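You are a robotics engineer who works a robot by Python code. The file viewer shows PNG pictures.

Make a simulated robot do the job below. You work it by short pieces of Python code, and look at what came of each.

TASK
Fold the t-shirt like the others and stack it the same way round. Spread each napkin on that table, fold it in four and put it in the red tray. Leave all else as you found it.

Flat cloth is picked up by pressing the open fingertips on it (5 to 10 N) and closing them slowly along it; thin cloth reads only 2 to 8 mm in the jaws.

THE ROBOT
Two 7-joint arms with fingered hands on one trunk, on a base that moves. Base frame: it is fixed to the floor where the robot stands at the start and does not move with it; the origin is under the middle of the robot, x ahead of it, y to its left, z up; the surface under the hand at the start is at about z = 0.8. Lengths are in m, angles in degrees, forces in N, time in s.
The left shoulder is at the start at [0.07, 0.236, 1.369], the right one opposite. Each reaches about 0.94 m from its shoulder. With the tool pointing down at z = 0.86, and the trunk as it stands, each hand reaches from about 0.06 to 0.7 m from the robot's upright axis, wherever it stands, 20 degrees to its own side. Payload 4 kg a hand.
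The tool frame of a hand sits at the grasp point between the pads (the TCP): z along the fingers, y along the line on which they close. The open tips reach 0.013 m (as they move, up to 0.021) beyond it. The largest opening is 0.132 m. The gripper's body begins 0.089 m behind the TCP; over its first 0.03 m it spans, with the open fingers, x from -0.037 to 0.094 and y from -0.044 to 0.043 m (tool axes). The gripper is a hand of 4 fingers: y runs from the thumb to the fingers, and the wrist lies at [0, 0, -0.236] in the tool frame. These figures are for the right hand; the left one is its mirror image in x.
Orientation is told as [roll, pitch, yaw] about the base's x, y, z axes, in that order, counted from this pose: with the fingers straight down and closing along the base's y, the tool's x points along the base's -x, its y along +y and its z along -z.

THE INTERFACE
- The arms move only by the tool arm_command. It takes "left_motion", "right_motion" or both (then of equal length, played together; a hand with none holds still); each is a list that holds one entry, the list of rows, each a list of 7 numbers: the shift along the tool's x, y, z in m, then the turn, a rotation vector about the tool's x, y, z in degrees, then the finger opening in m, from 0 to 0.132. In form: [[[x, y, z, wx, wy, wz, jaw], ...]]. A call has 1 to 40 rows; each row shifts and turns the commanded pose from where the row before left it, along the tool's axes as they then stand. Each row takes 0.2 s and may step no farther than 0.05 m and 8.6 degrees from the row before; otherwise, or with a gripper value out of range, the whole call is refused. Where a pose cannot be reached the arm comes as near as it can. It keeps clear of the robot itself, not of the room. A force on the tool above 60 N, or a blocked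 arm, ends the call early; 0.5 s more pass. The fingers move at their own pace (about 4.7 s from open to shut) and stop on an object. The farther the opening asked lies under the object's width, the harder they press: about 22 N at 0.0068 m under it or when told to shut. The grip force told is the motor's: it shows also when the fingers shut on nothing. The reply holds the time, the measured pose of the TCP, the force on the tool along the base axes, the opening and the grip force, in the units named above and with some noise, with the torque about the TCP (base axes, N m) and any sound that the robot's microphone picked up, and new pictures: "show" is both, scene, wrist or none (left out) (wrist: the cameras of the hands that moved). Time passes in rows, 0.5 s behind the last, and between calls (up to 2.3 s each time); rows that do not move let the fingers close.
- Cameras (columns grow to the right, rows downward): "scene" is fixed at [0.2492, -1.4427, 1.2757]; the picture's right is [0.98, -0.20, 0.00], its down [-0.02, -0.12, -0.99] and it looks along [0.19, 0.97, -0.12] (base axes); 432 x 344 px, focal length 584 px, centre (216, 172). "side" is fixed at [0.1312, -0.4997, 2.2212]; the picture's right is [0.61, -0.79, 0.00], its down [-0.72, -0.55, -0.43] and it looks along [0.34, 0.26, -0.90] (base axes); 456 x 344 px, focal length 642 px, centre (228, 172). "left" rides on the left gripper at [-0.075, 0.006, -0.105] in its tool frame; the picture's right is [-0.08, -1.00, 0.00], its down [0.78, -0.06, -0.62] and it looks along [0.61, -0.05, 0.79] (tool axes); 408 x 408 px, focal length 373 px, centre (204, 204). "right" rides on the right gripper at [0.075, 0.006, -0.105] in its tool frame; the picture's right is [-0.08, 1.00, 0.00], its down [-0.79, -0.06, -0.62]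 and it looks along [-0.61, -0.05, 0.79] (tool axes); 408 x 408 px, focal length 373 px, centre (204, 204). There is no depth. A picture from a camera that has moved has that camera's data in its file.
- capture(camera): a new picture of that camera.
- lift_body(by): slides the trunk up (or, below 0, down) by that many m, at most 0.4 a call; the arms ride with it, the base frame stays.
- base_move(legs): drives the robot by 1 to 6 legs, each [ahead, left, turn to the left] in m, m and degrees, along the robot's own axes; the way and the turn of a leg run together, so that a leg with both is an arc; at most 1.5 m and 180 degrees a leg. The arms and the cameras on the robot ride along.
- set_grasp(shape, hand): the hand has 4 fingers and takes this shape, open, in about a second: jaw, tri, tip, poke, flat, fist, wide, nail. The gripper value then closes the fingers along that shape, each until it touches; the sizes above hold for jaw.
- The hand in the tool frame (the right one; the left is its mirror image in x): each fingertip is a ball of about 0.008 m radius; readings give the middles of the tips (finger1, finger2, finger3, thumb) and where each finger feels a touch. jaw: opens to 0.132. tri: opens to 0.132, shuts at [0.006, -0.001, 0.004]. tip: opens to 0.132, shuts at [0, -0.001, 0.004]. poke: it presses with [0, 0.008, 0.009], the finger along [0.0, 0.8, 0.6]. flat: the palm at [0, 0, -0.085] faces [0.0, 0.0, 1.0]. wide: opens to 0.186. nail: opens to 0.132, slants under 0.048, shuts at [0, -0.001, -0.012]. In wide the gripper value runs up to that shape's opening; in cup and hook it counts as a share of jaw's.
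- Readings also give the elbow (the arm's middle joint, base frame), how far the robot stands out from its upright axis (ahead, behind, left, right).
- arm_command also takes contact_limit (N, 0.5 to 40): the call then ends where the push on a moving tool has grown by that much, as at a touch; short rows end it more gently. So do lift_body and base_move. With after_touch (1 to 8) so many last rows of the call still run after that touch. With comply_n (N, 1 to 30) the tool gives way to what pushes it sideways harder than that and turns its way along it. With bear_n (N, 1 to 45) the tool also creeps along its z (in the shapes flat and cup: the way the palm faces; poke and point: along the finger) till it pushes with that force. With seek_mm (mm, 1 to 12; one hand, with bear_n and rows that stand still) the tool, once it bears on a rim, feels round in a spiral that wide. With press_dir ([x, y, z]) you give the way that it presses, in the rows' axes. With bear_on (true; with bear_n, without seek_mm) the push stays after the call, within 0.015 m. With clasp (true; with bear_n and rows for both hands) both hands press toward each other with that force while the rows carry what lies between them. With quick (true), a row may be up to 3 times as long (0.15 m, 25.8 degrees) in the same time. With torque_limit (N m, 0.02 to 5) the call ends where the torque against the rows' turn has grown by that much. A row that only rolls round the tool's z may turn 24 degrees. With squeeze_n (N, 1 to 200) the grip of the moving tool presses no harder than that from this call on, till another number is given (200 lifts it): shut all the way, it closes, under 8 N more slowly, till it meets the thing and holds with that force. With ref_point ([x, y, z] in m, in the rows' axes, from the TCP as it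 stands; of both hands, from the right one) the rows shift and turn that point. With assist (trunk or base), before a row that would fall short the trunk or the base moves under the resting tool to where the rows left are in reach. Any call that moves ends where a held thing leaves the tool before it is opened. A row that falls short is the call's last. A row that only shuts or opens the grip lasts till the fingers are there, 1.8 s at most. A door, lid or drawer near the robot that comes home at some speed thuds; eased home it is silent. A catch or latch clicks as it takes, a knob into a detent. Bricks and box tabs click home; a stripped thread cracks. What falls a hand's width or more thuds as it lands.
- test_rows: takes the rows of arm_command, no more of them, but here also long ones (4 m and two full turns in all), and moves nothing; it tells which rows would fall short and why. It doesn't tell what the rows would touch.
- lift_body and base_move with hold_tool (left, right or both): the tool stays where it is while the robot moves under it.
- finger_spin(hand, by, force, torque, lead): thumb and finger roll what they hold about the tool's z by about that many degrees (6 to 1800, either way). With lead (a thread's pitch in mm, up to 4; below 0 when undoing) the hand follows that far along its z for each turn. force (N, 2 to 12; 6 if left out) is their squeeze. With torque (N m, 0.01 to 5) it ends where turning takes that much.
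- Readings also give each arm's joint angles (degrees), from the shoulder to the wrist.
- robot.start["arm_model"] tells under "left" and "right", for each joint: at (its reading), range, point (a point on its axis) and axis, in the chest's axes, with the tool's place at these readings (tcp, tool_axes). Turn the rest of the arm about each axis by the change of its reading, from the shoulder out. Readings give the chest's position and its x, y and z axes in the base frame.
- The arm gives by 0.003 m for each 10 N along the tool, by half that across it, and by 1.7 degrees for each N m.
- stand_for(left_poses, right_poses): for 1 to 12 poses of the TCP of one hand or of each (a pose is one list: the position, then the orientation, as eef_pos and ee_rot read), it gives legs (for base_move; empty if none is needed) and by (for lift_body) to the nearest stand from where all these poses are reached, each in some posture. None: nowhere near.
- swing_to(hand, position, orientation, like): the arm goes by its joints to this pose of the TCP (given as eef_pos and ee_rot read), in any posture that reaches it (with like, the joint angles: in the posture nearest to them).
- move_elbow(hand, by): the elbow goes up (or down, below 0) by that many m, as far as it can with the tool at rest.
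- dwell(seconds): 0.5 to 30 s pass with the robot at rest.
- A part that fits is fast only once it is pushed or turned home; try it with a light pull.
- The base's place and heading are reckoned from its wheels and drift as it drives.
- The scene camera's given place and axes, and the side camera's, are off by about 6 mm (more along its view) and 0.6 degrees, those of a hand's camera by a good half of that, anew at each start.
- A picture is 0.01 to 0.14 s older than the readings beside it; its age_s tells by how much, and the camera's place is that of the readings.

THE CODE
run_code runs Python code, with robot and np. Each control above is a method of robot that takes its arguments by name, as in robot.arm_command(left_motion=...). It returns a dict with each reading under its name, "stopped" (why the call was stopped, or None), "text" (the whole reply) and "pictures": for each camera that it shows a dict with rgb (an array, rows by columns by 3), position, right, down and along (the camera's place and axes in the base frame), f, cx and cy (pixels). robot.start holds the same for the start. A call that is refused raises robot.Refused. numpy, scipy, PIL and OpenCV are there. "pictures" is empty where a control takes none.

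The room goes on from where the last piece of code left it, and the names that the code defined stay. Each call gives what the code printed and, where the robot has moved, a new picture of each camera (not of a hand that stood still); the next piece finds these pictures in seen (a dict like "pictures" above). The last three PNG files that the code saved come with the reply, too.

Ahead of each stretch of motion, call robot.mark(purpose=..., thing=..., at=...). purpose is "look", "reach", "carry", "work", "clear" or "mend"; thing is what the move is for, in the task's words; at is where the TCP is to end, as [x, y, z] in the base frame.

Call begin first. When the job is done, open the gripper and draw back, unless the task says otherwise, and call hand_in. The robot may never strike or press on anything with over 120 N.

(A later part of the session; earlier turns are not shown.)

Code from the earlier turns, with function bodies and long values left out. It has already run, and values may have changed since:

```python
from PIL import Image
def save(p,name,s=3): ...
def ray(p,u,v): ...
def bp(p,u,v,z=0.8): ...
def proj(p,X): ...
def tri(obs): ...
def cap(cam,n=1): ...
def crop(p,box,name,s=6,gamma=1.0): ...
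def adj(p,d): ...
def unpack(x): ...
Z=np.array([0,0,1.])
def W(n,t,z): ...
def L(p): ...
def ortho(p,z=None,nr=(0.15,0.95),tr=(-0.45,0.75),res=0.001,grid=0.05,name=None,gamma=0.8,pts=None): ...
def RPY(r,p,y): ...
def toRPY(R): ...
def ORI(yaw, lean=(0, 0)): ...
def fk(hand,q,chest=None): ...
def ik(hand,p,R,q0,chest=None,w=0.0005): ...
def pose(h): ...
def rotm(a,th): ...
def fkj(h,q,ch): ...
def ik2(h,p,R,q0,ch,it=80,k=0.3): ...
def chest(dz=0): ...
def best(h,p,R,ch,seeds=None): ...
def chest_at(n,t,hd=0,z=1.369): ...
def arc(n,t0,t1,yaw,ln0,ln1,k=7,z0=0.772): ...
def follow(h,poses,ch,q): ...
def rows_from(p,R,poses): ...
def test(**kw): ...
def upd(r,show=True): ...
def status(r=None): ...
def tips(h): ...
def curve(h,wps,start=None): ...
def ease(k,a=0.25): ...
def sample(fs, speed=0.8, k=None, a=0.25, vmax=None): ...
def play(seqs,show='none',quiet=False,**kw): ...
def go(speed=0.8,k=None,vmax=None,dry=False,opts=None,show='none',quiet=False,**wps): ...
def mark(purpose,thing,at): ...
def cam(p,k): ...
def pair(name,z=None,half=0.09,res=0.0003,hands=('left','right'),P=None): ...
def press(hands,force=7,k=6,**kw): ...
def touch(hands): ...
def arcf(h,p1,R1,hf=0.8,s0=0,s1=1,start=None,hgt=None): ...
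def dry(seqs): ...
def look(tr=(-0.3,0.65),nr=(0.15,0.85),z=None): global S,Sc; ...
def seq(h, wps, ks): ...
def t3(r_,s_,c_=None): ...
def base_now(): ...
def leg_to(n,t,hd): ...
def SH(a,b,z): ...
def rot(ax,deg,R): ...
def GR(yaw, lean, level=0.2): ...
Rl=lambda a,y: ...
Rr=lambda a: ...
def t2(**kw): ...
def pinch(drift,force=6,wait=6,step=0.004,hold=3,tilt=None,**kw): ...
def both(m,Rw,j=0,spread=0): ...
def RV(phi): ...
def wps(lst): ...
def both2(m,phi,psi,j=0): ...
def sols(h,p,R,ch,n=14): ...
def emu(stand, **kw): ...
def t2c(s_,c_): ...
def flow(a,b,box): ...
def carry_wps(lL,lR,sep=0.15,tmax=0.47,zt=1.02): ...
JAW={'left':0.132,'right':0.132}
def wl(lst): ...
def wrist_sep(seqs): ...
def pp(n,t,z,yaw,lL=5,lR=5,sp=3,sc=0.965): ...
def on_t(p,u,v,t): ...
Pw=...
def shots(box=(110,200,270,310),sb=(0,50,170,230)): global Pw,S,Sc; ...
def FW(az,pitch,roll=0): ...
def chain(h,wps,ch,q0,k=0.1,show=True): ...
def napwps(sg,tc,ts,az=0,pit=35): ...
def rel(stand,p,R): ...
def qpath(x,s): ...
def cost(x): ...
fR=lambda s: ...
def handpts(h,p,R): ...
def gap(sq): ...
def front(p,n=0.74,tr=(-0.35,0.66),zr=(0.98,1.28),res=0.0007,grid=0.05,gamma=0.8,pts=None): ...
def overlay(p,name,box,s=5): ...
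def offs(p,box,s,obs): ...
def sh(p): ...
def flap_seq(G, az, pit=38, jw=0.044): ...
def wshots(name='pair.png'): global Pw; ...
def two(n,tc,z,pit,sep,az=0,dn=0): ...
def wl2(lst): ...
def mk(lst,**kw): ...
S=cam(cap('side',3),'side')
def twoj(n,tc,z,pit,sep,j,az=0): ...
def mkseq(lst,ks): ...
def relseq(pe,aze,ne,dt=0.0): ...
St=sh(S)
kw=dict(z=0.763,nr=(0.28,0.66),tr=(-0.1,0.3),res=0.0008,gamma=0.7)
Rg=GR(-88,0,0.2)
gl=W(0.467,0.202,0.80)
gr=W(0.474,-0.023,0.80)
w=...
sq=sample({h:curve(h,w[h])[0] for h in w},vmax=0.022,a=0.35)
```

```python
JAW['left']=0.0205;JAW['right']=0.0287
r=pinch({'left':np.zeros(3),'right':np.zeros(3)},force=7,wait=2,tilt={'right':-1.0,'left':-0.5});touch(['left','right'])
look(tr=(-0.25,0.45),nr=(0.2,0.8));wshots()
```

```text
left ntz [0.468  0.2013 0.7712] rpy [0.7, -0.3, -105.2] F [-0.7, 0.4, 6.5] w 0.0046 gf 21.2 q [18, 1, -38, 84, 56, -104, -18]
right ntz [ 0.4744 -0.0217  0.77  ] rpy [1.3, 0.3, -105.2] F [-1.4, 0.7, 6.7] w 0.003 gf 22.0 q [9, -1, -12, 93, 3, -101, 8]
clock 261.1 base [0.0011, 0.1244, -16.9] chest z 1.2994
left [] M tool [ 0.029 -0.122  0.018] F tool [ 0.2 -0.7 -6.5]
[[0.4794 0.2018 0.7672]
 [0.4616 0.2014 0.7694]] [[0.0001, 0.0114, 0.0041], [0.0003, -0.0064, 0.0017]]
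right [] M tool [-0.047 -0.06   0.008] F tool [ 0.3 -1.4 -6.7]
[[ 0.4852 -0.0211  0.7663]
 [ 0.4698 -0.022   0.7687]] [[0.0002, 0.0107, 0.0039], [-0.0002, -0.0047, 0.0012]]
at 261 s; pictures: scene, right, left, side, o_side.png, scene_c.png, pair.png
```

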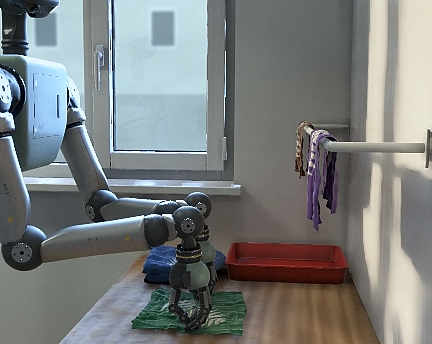

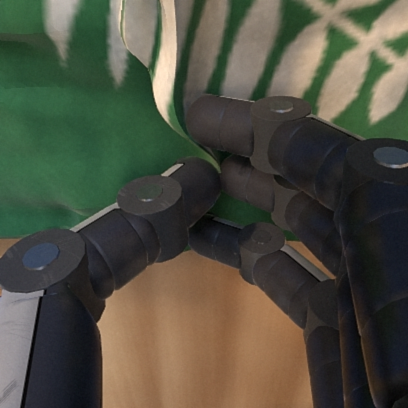

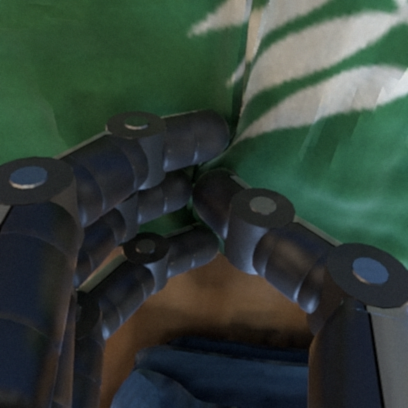

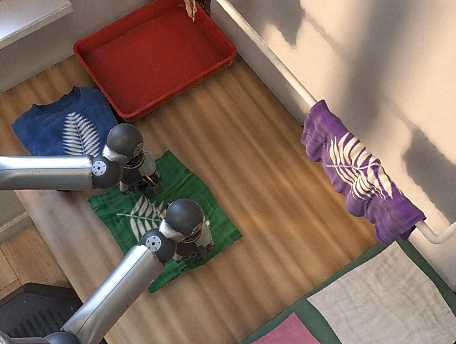

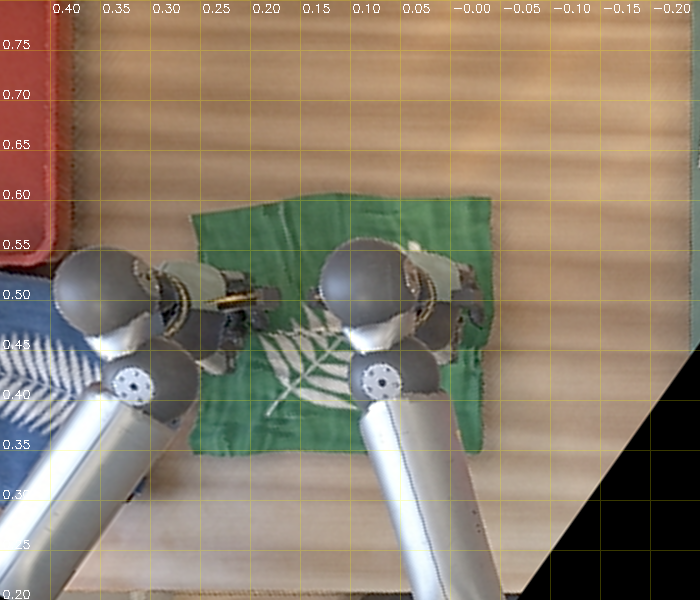

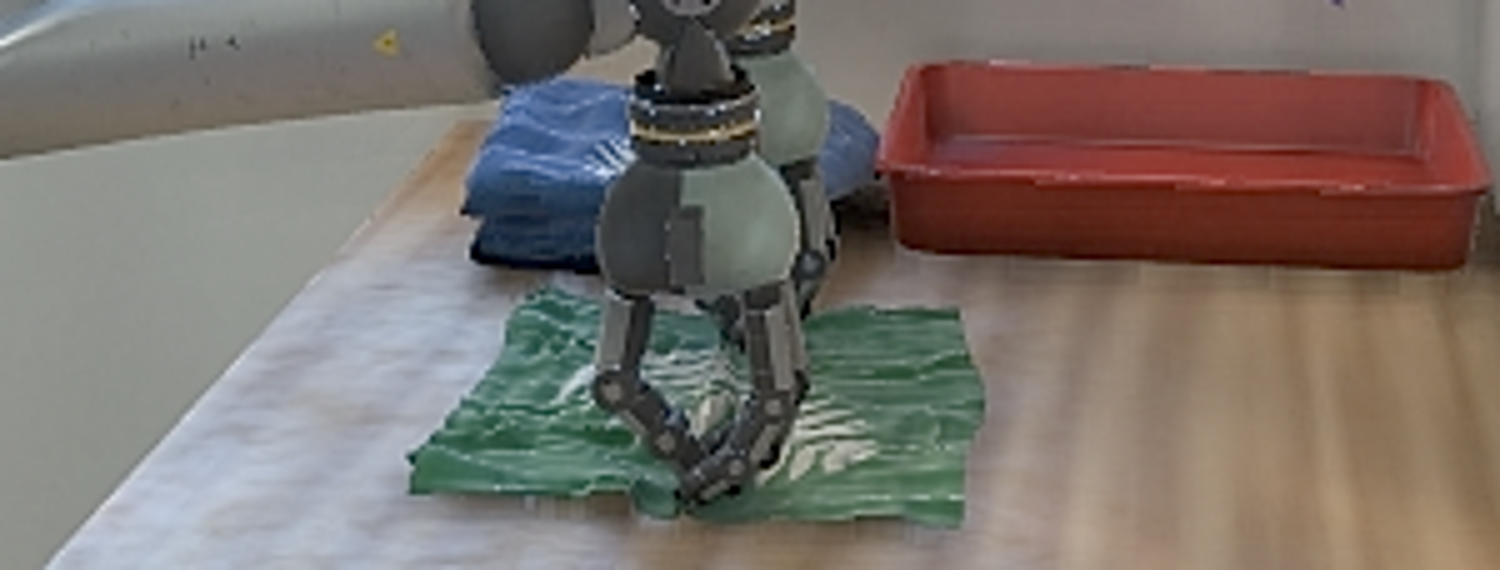

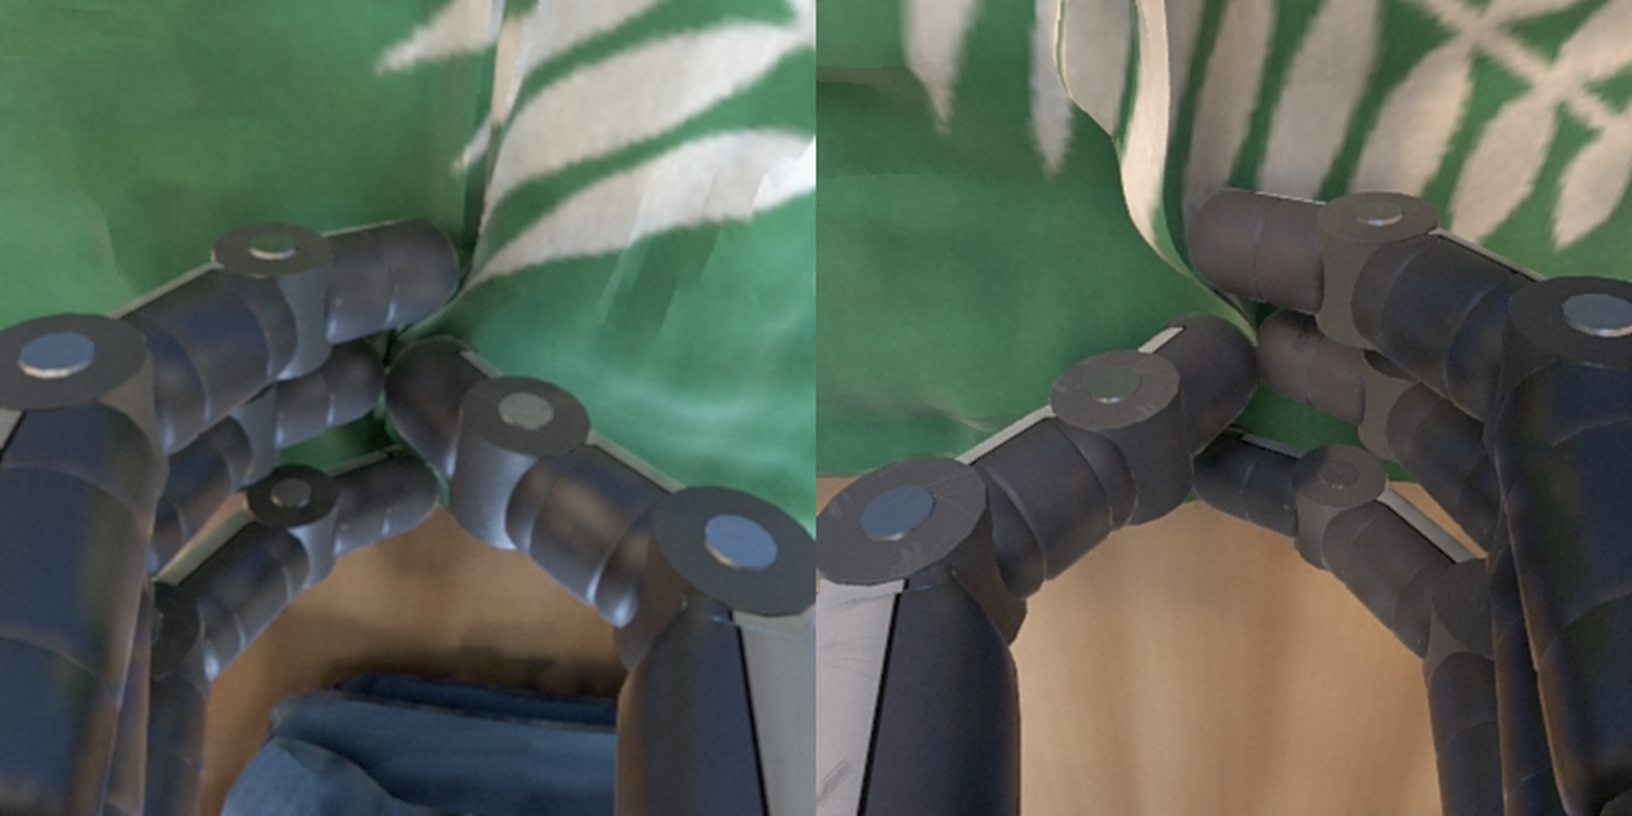

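```python
tc=0.090
lst=[(0.473,tc,0.80,-88,0.221,1.5),(0.50,tc,0.865,-78,0.220,1.5),(0.545,tc,0.912,-66,0.220,1.5)]
sq=mk(lst,vmax=0.018)
mark('work','napkin',W(0.40,tc,0.79))
if dry(sq):
    r=play(sq);wshots()
    Sc=cam(cap('scene',4),'scene');crop(Sc,(150,220,290,344),'scene_c.png',8,0.7)
```

```text
12 every row is in reach
left 
STOPPED: stopped in row 5 (left hand): the held thing left the tool; the commanded pose is now the measured one
left ntz [0.4766 0.2005 0.8219] rpy [5.5, 0.0, -105.7] F [0.2, 0.6, -0.7] w 0.0 gf 10.7 q [22, 7, -44, 94, 56, -109, -11]
right ntz [ 0.4825 -0.0205  0.8214] rpy [5.6, 0.2, -105.6] F [0.3, 0.0, -0.1] w 0.0 gf 22.3 q [9, 0, -14, 102, 4, -105, 9]
clock 262.4 base [0.0011, 0.1244, -16.9] chest z 1.2991
at 262 s; pictures: scene, right, left, side, pair.png, scene_c.png
```

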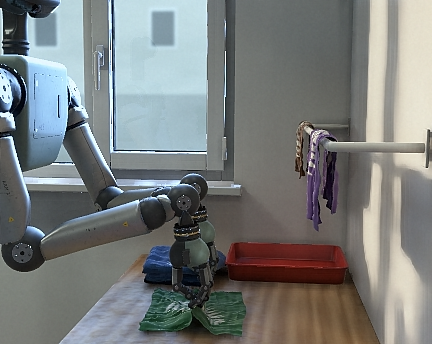

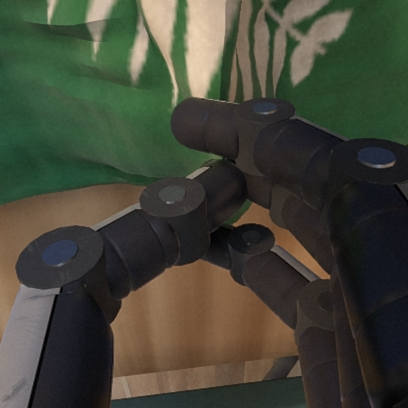

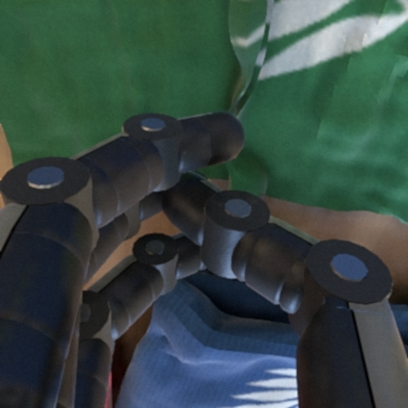

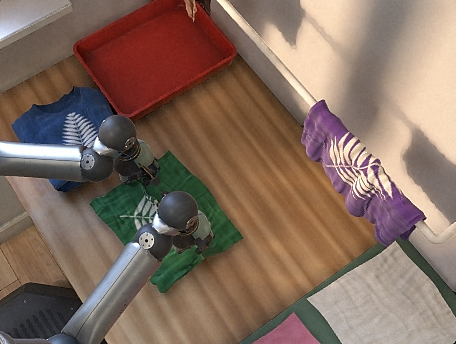

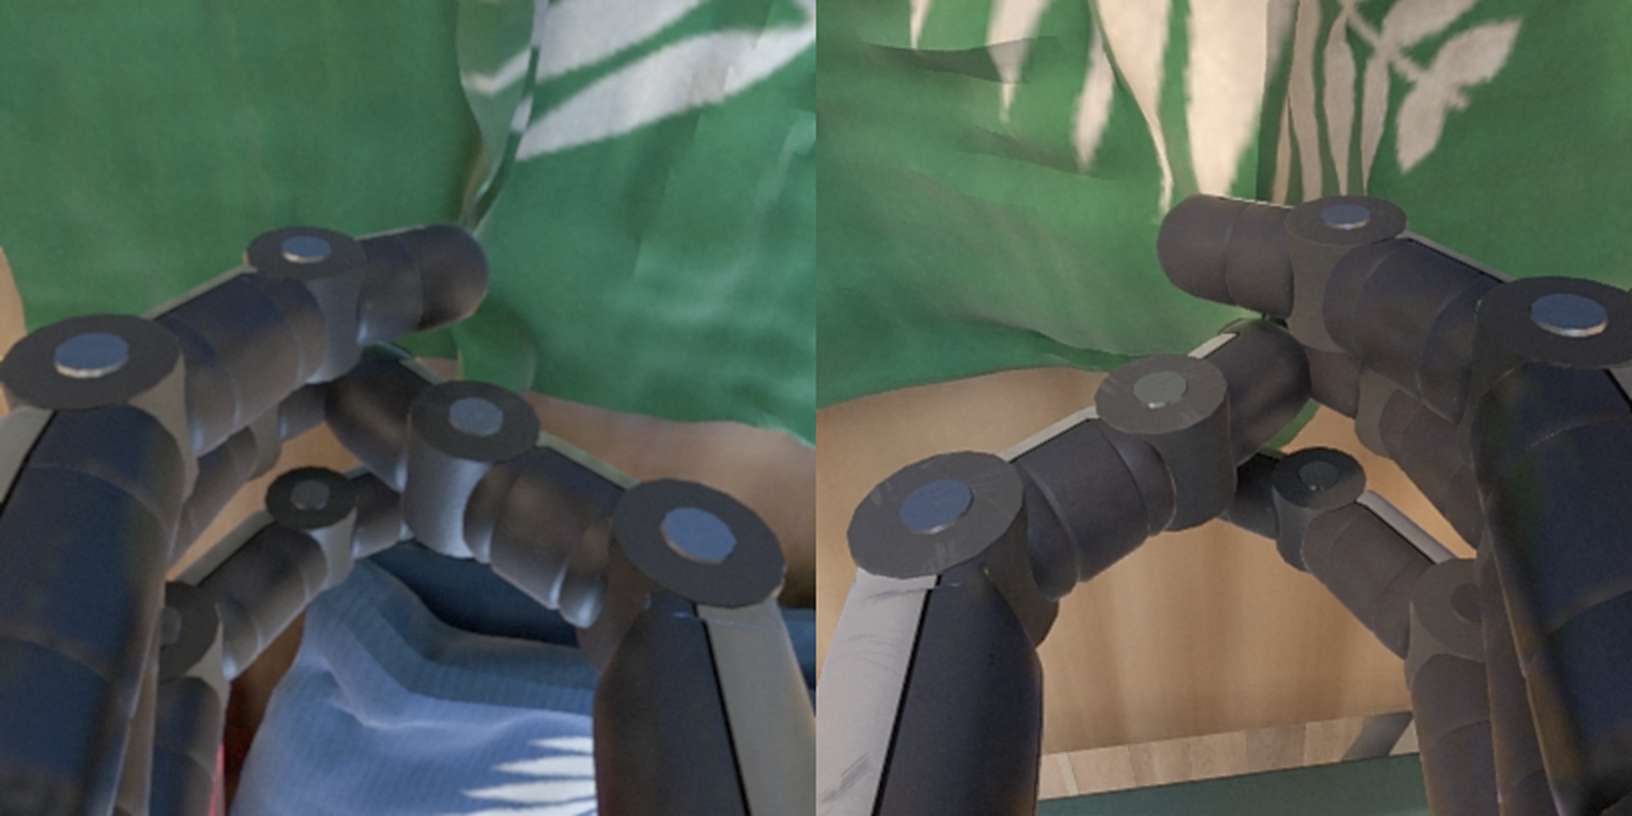

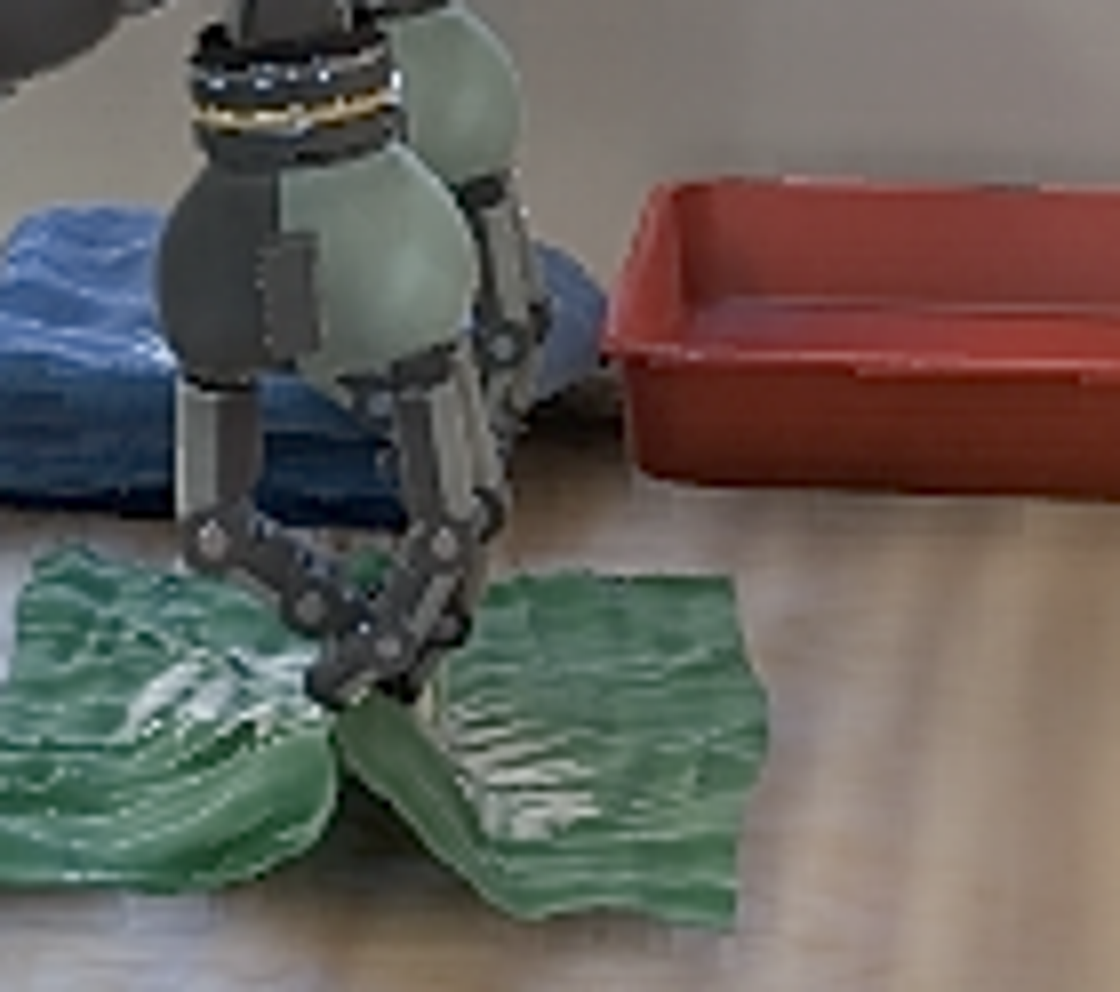

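```python
mark('mend','napkin',W(0.468,0.09,0.772))
Rg=GR(-88,0,0.8)
sq={'left':seq('left',[(W(0.468,0.198,0.81),Rg,0.02),(W(0.464,0.198,0.80),Rg,0.04),(W(0.464,0.198,0.795),Rg,0.052)],[4,4,3]),
    'right':seq('right',[(W(0.474,-0.02,0.788),Rg,0.0),(W(0.472,-0.02,0.79),Rg,0.022),(W(0.470,-0.02,0.795),Rg,0.052)],[3,3,5])}
if dry(sq):
    r=play(sq);look(tr=(-0.25,0.45),nr=(0.2,0.8));wshots()
```

```text
11 every row is in reach
left 
left ntz [0.4644 0.1982 0.7946] rpy [1.1, -0.2, -105.3] F [0.6, 0.7, -0.3] w 0.0475 gf 0.0 q [20, 4, -42, 89, 55, -108, -13]
right ntz [ 0.4702 -0.0207  0.7944] rpy [0.9, 0.0, -105.0] F [0.0, 0.5, 0.1] w 0.0323 gf 0.1 q [9, -1, -13, 97, 3, -105, 8]
clock 265.2 base [0.0011, 0.1244, -16.9] chest z 1.2992
at 265 s; pictures: scene, right, left, side, o_side.png, scene_c.png, pair.png
```

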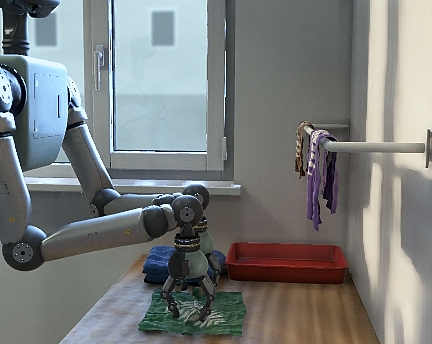

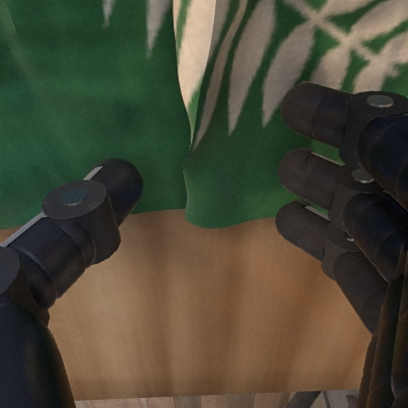

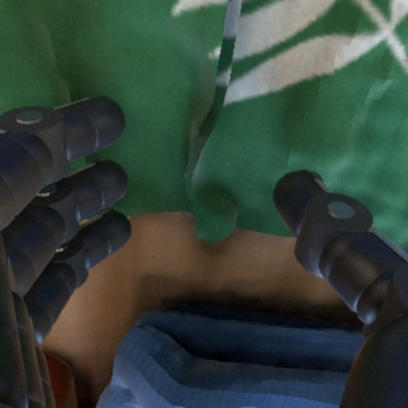

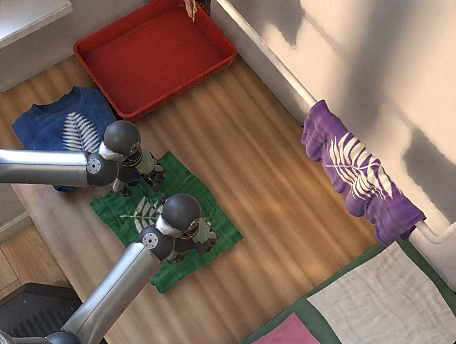

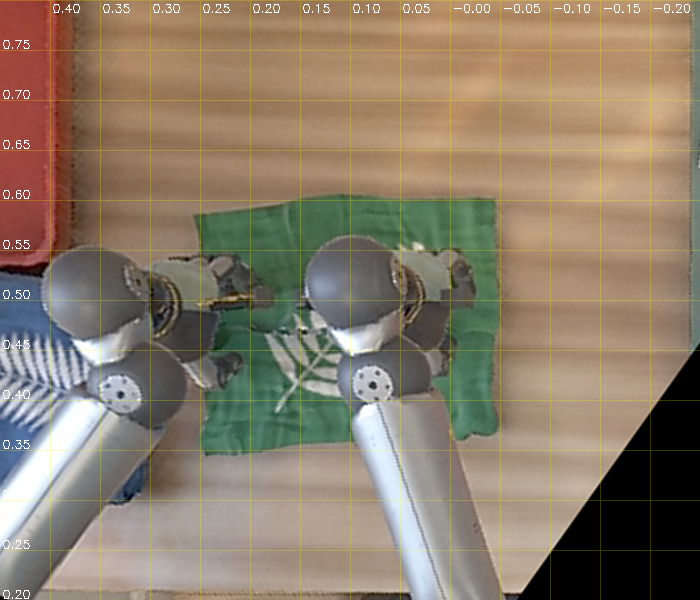

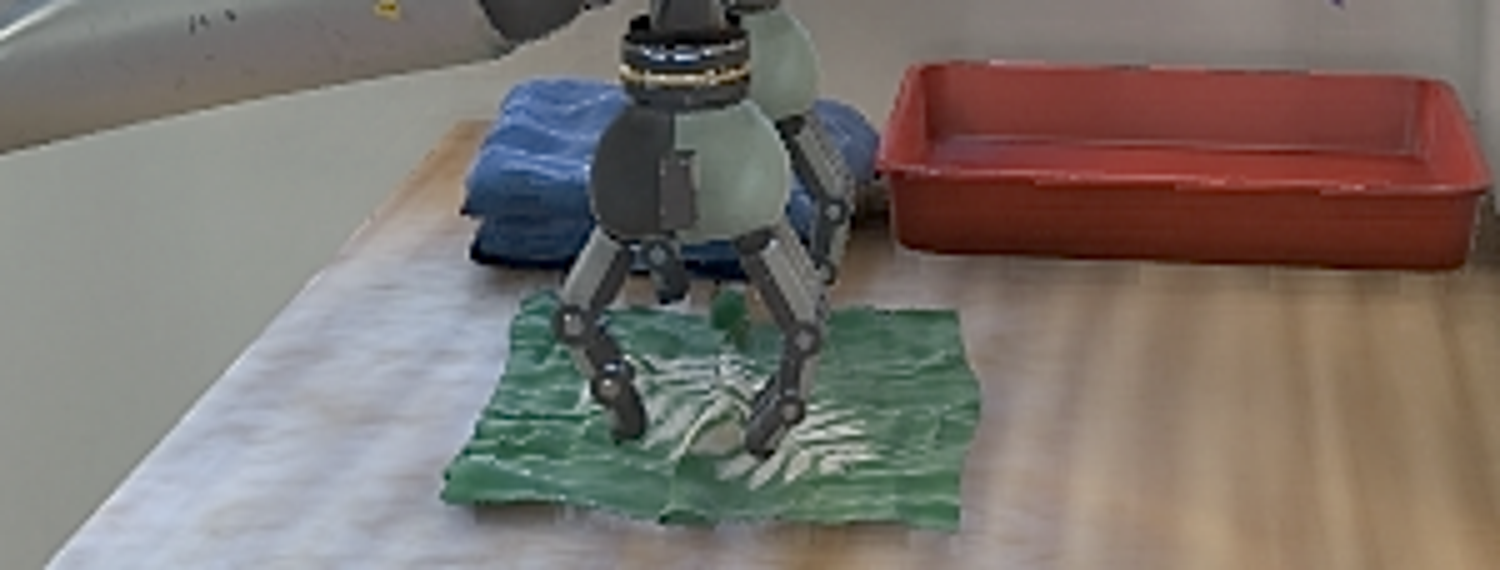

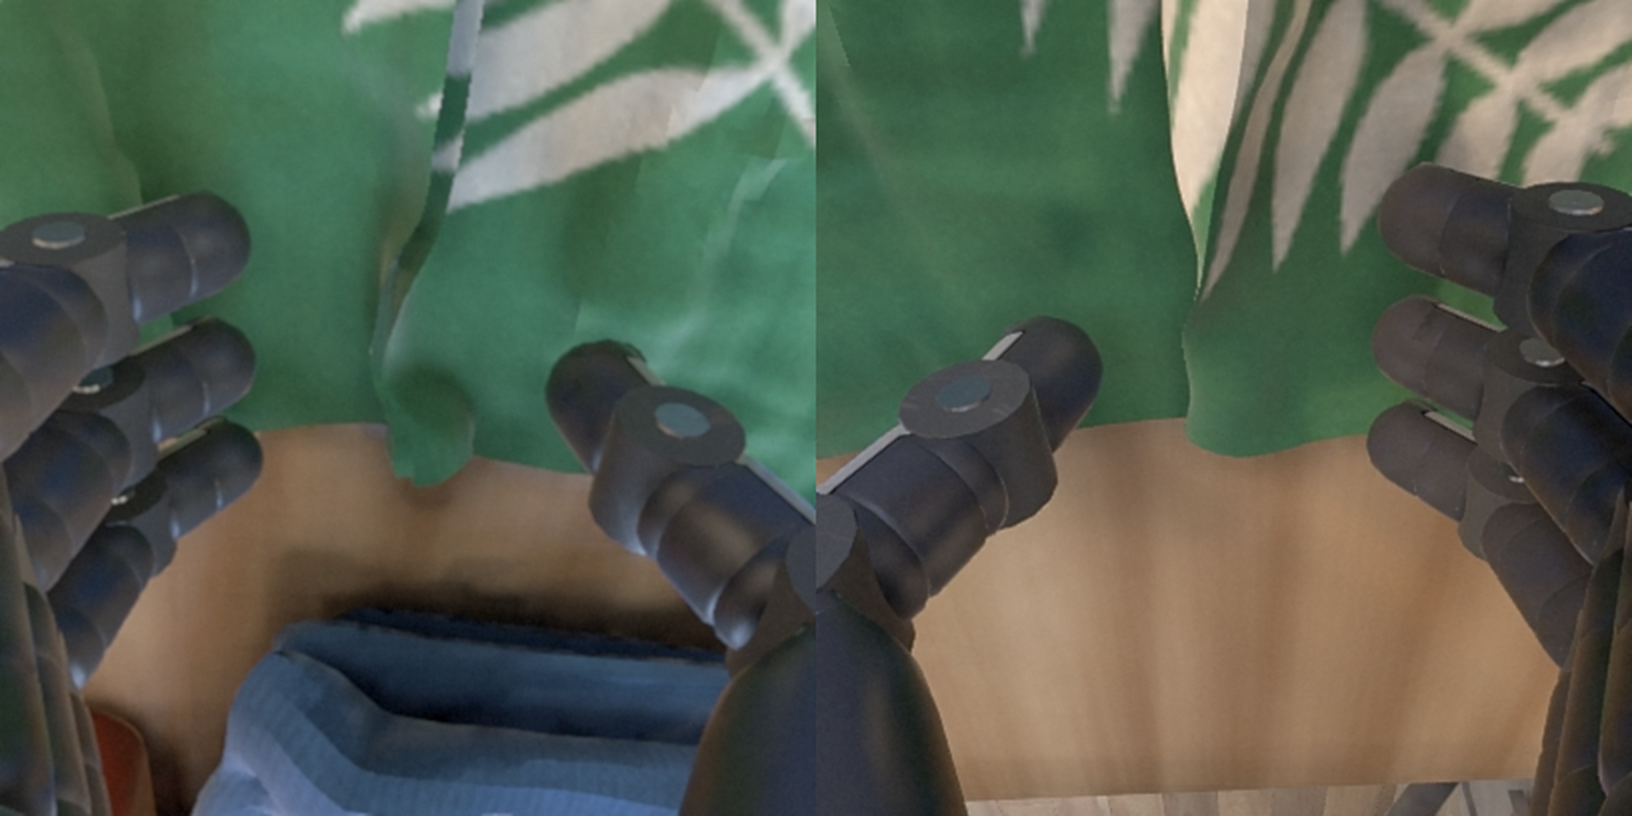

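```python
sq={'left':seq('left',[(W(0.4635,0.196,0.792),Rg,0.036),(W(0.4635,0.196,0.777),Rg,0.034)],[3,3]),
    'right':seq('right',[(W(0.475,-0.022,0.792),Rg,0.038),(W(0.475,-0.022,0.777),Rg,0.036)],[3,3])}
r=play(sq)
r=pinch({'left':np.zeros(3),'right':np.zeros(3)},force=6,wait=4);touch(['left','right'])
look(tr=(-0.25,0.45),nr=(0.2,0.8));wshots()
```

```text
left ntz [0.463  0.1955 0.777 ] rpy [0.5, 0.3, -105.3] F [0.7, 0.6, -0.5] w 0.0343 gf 0.1 q [19, 2, -40, 86, 55, -106, -14]
right ntz [ 0.4748 -0.0218  0.7779] rpy [0.8, 0.1, -105.5] F [0.0, 0.4, 0.2] w 0.0353 gf 0.0 q [9, -1, -13, 94, 4, -103, 8]
clock 267.1 base [0.0011, 0.1244, -16.9] chest z 1.2992
STOPPED: stopped in row 5 (right hand): the held thing left the tool; the commanded pose is now the measured one
left ntz [0.465  0.1953 0.7719] rpy [0.6, 0.3, -105.3] F [1.0, 1.0, 3.2] w 0.0238 gf 2.9 q [18, 1, -39, 85, 55, -104, -15]
right ntz [ 0.4749 -0.0215  0.7712] rpy [0.5, 0.2, -105.6] F [0.5, 0.0, 2.7] w 0.0314 gf 0.1 q [9, -1, -12, 93, 4, -102, 8]
clock 269.4 base [0.0012, 0.1244, -16.9] chest z 1.2991
left [] M tool [ 0.058 -0.13   0.019] F tool [ 1.2  0.7 -3.2]
[[0.4838 0.1963 0.767 ]
 [0.447  0.1954 0.7699]] [[0.0003, 0.0187, 0.0051], [0.0006, -0.018, 0.0018]]
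right [] M tool [ 0.043 -0.033 -0.   ] F tool [ 0.1  0.5 -2.7]
[[ 0.4989 -0.0214  0.7672]
 [ 0.45   -0.0225  0.7673]] [[-0.0006, 0.024, 0.0042], [-0.0003, -0.025, 0.0037]]
at 269 s; pictures: scene, right, left, side, o_side.png, scene_c.png, pair.png
```

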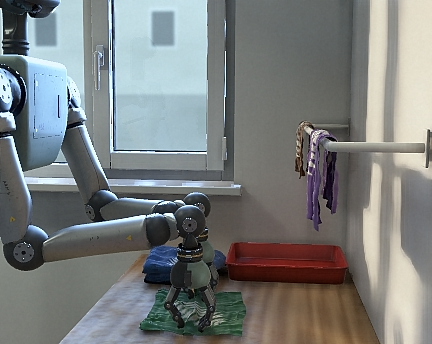

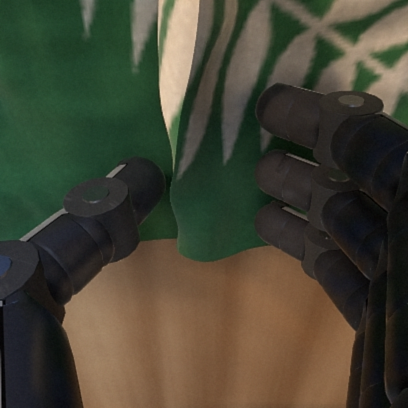

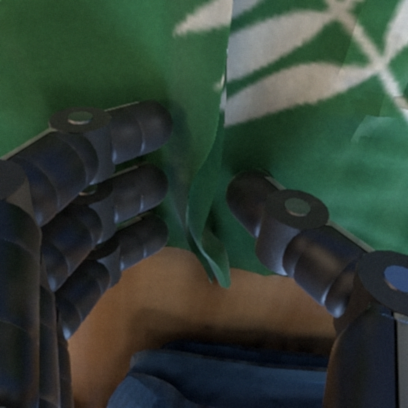

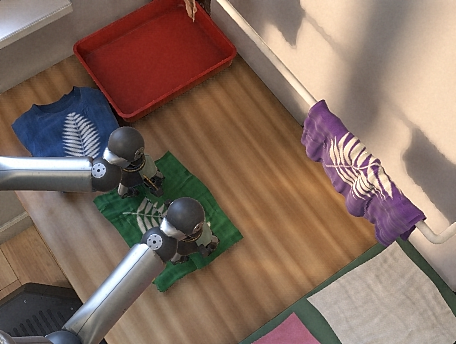

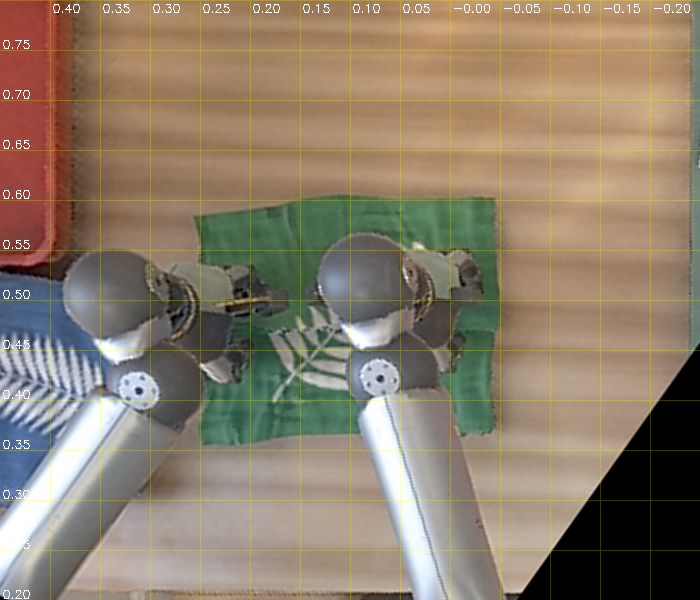

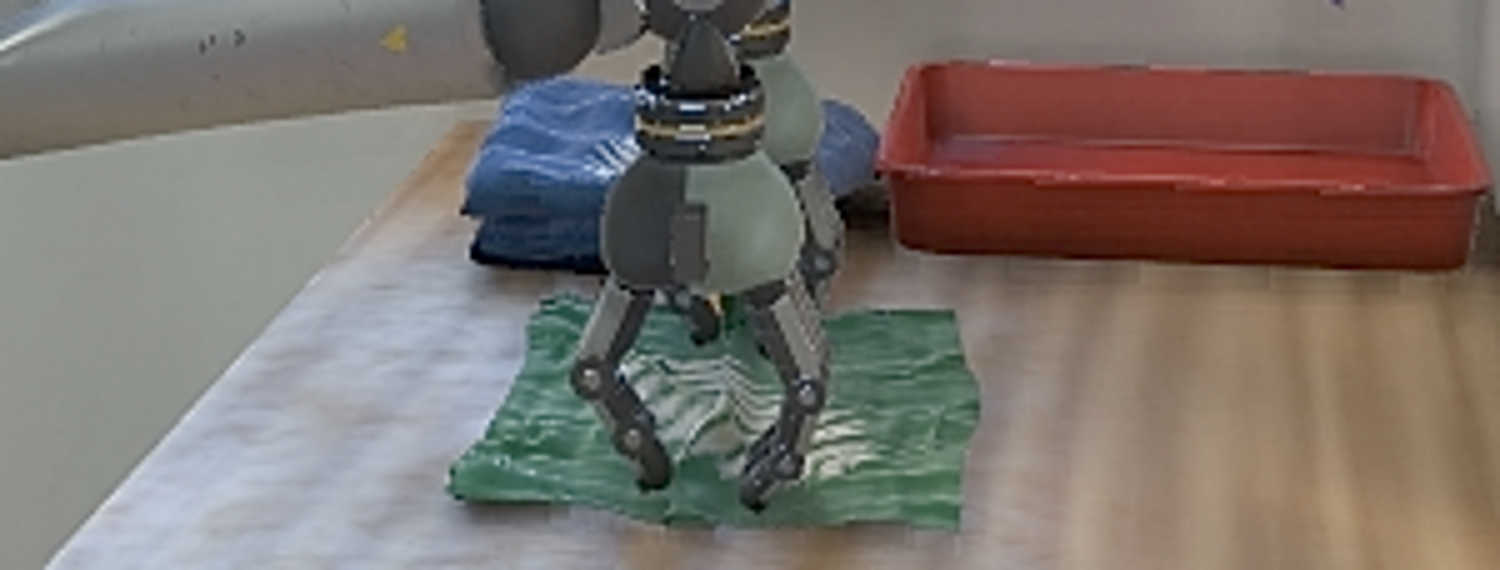

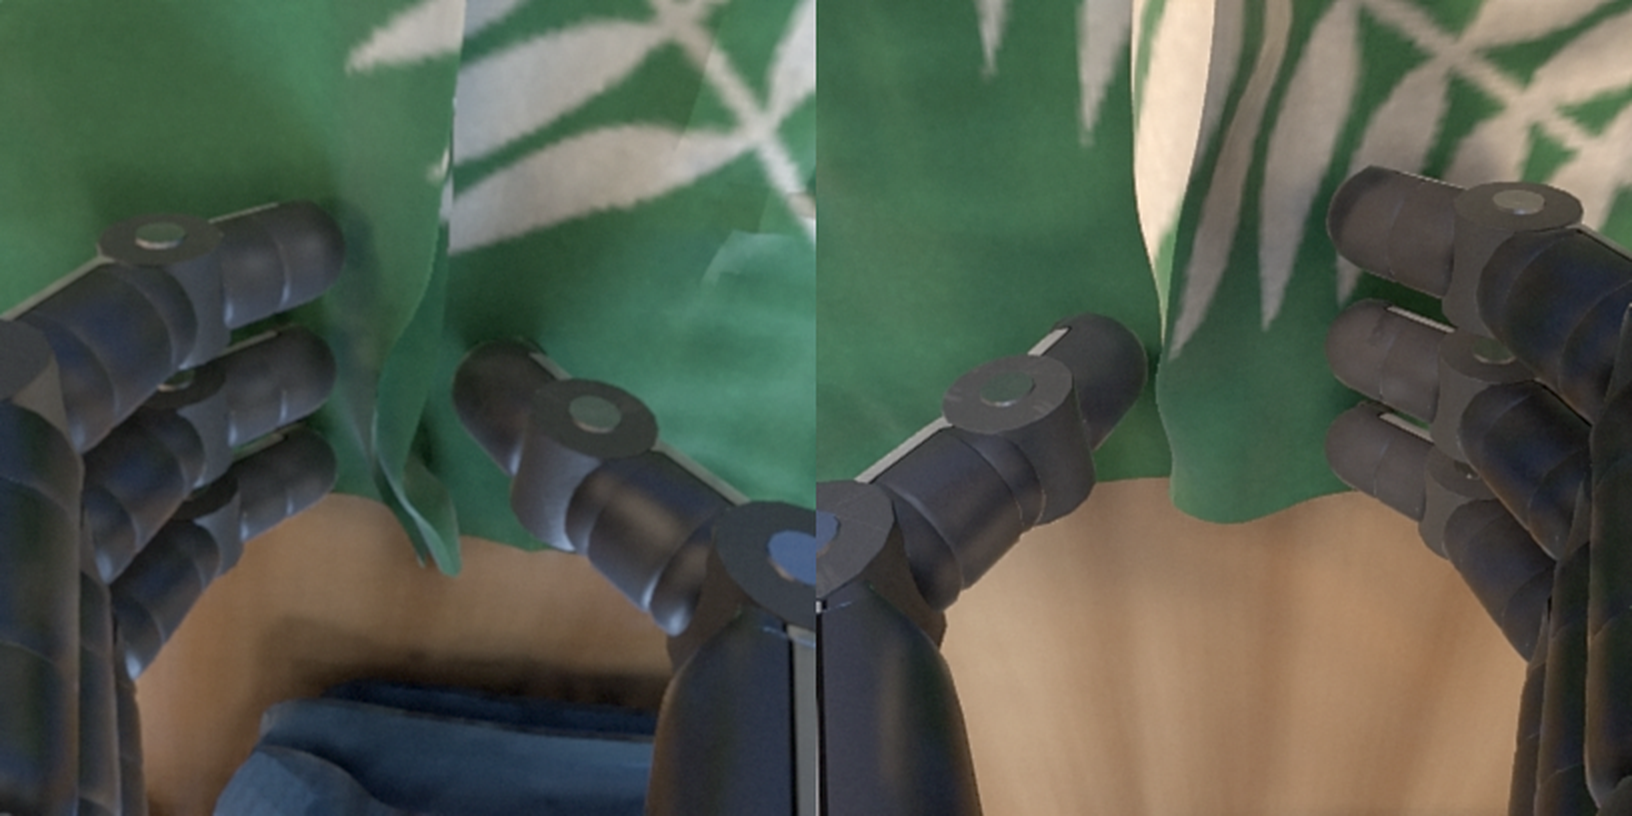

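```python
def pinch_all(hands,force=6,wait=2,tries=3,**kw):
    for i in range(tries):
        r=pinch({h:np.zeros(3) for h in hands},force=force,wait=wait,**kw)
        if not r['stopped'] or 'held thing' not in r['stopped']:break
        for h in hands:JAW[h]=max(0.004,float(r[h+'_grip_width']))
        wait=1;kw.pop('tilt',None)
    touch(hands);return r
JAW['left']=0.0238;JAW['right']=0.0314
r=pinch_all(['left','right'])
look(tr=(-0.25,0.45),nr=(0.2,0.8));wshots()
```

```text
left ntz [0.4645 0.1949 0.7712] rpy [0.8, 0.2, -105.3] F [-0.3, -0.8, 5.7] w 0.0046 gf 22.4 q [18, 1, -39, 85, 54, -104, -15]
right ntz [ 0.4745 -0.0211  0.77  ] rpy [0.7, 0.1, -105.6] F [-0.4, 1.0, 5.8] w 0.0026 gf 22.5 q [9, -1, -13, 93, 4, -102, 8]
clock 274.4 base [0.0011, 0.1244, -16.9] chest z 1.2994
left [] M tool [-0.036 -0.094 -0.001] F tool [-0.8  0.  -5.7]
[[0.4768 0.1957 0.7672]
 [0.46   0.1944 0.7702]] [[0.0004, 0.0122, 0.0042], [-0.0003, -0.0046, 0.0009]]
right [] M tool [-0.075 -0.083  0.019] F tool [ 0.9 -0.6 -5.8]
[[ 0.488  -0.0208  0.7647]
 [ 0.4709 -0.0211  0.7703]] [[0.0, 0.0135, 0.0055], [0.0001, -0.0036, -0.0003]]
at 274 s; pictures: scene, right, left, side, o_side.png, scene_c.png, pair.png
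```

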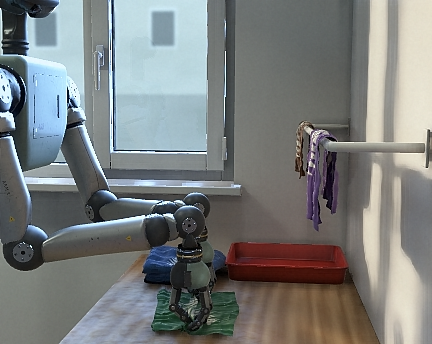

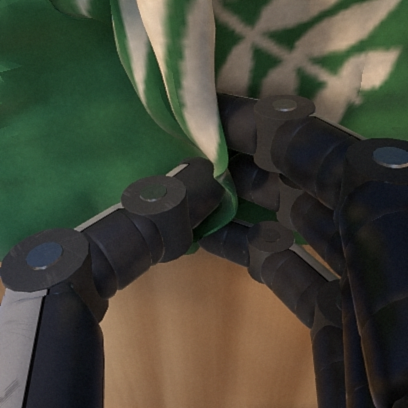

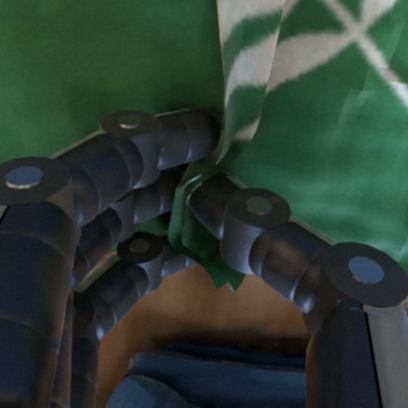

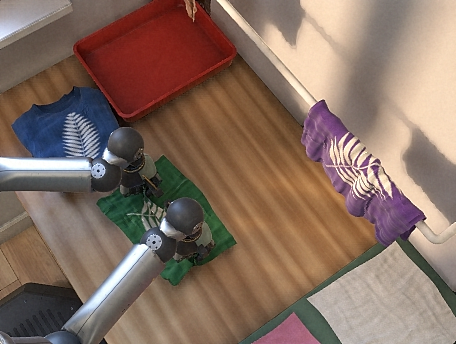

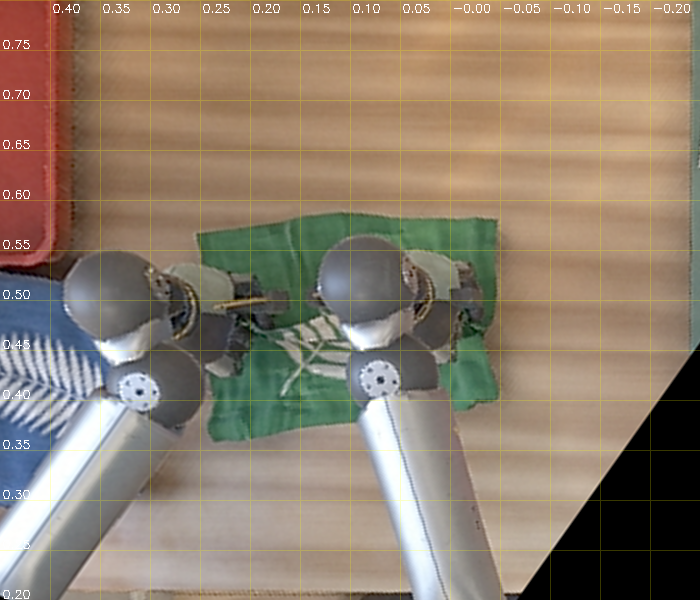

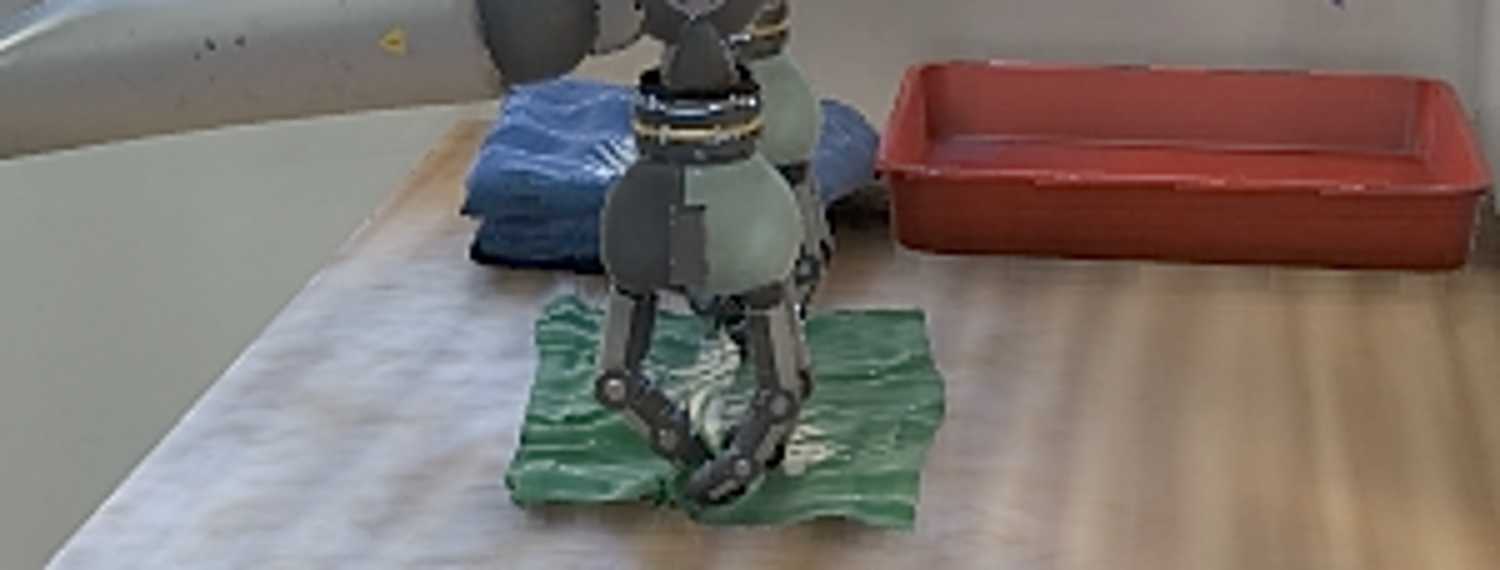

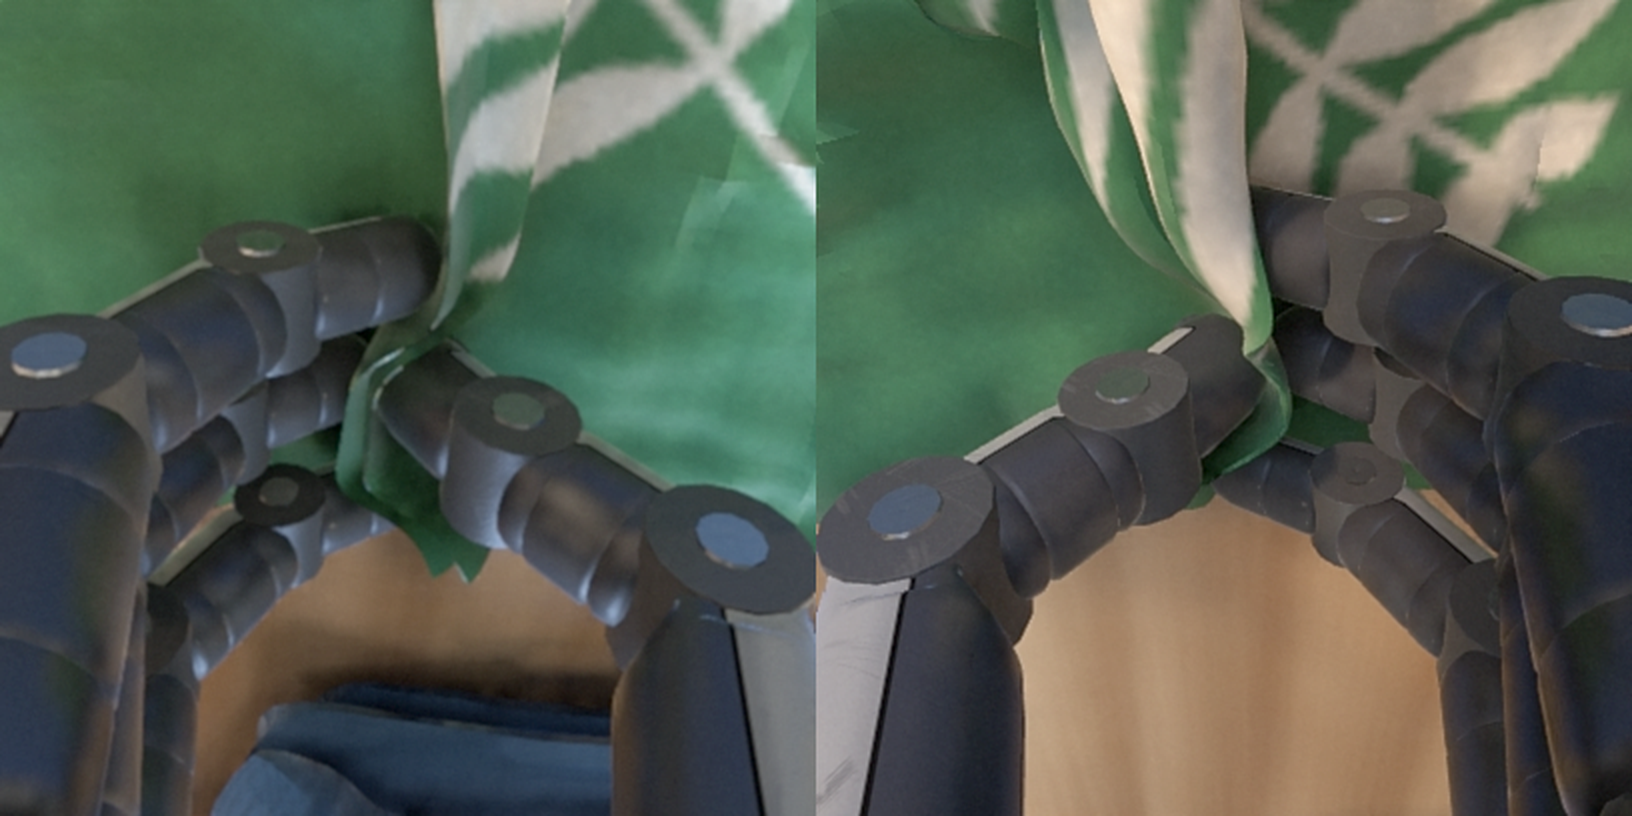

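```python
tc=0.087
lst=[(0.471,tc,0.80,-89,0.215,2.5),(0.495,tc,0.855,-80,0.214,2.0),(0.535,tc,0.895,-68,0.214,1.5)]
sq=mk(lst,vmax=0.016)
mark('work','napkin',W(0.41,tc,0.79))
if dry(sq):
    r=play(sq);wshots()
    Sc=cam(cap('scene',4),'scene');crop(Sc,(150,220,290,344),'scene_c.png',8,0.7)
```

```text
13 every row is in reach
left 
left ntz [0.5324 0.1945 0.892 ] rpy [21.7, 0.1, -105.6] F [0.1, -1.1, -0.4] w 0.0017 gf 22.2 q [26, 10, -49, 101, 54, -102, -4]
right ntz [ 0.538  -0.02    0.8926] rpy [21.9, 0.1, -105.4] F [0.9, 0.7, 0.2] w 0.0017 gf 21.7 q [12, 3, -16, 109, 3, -98, 12]
clock 277.5 base [0.0011, 0.1244, -16.9] chest z 1.2992
at 278 s; pictures: scene, right, left, side, pair.png, scene_c.png
```

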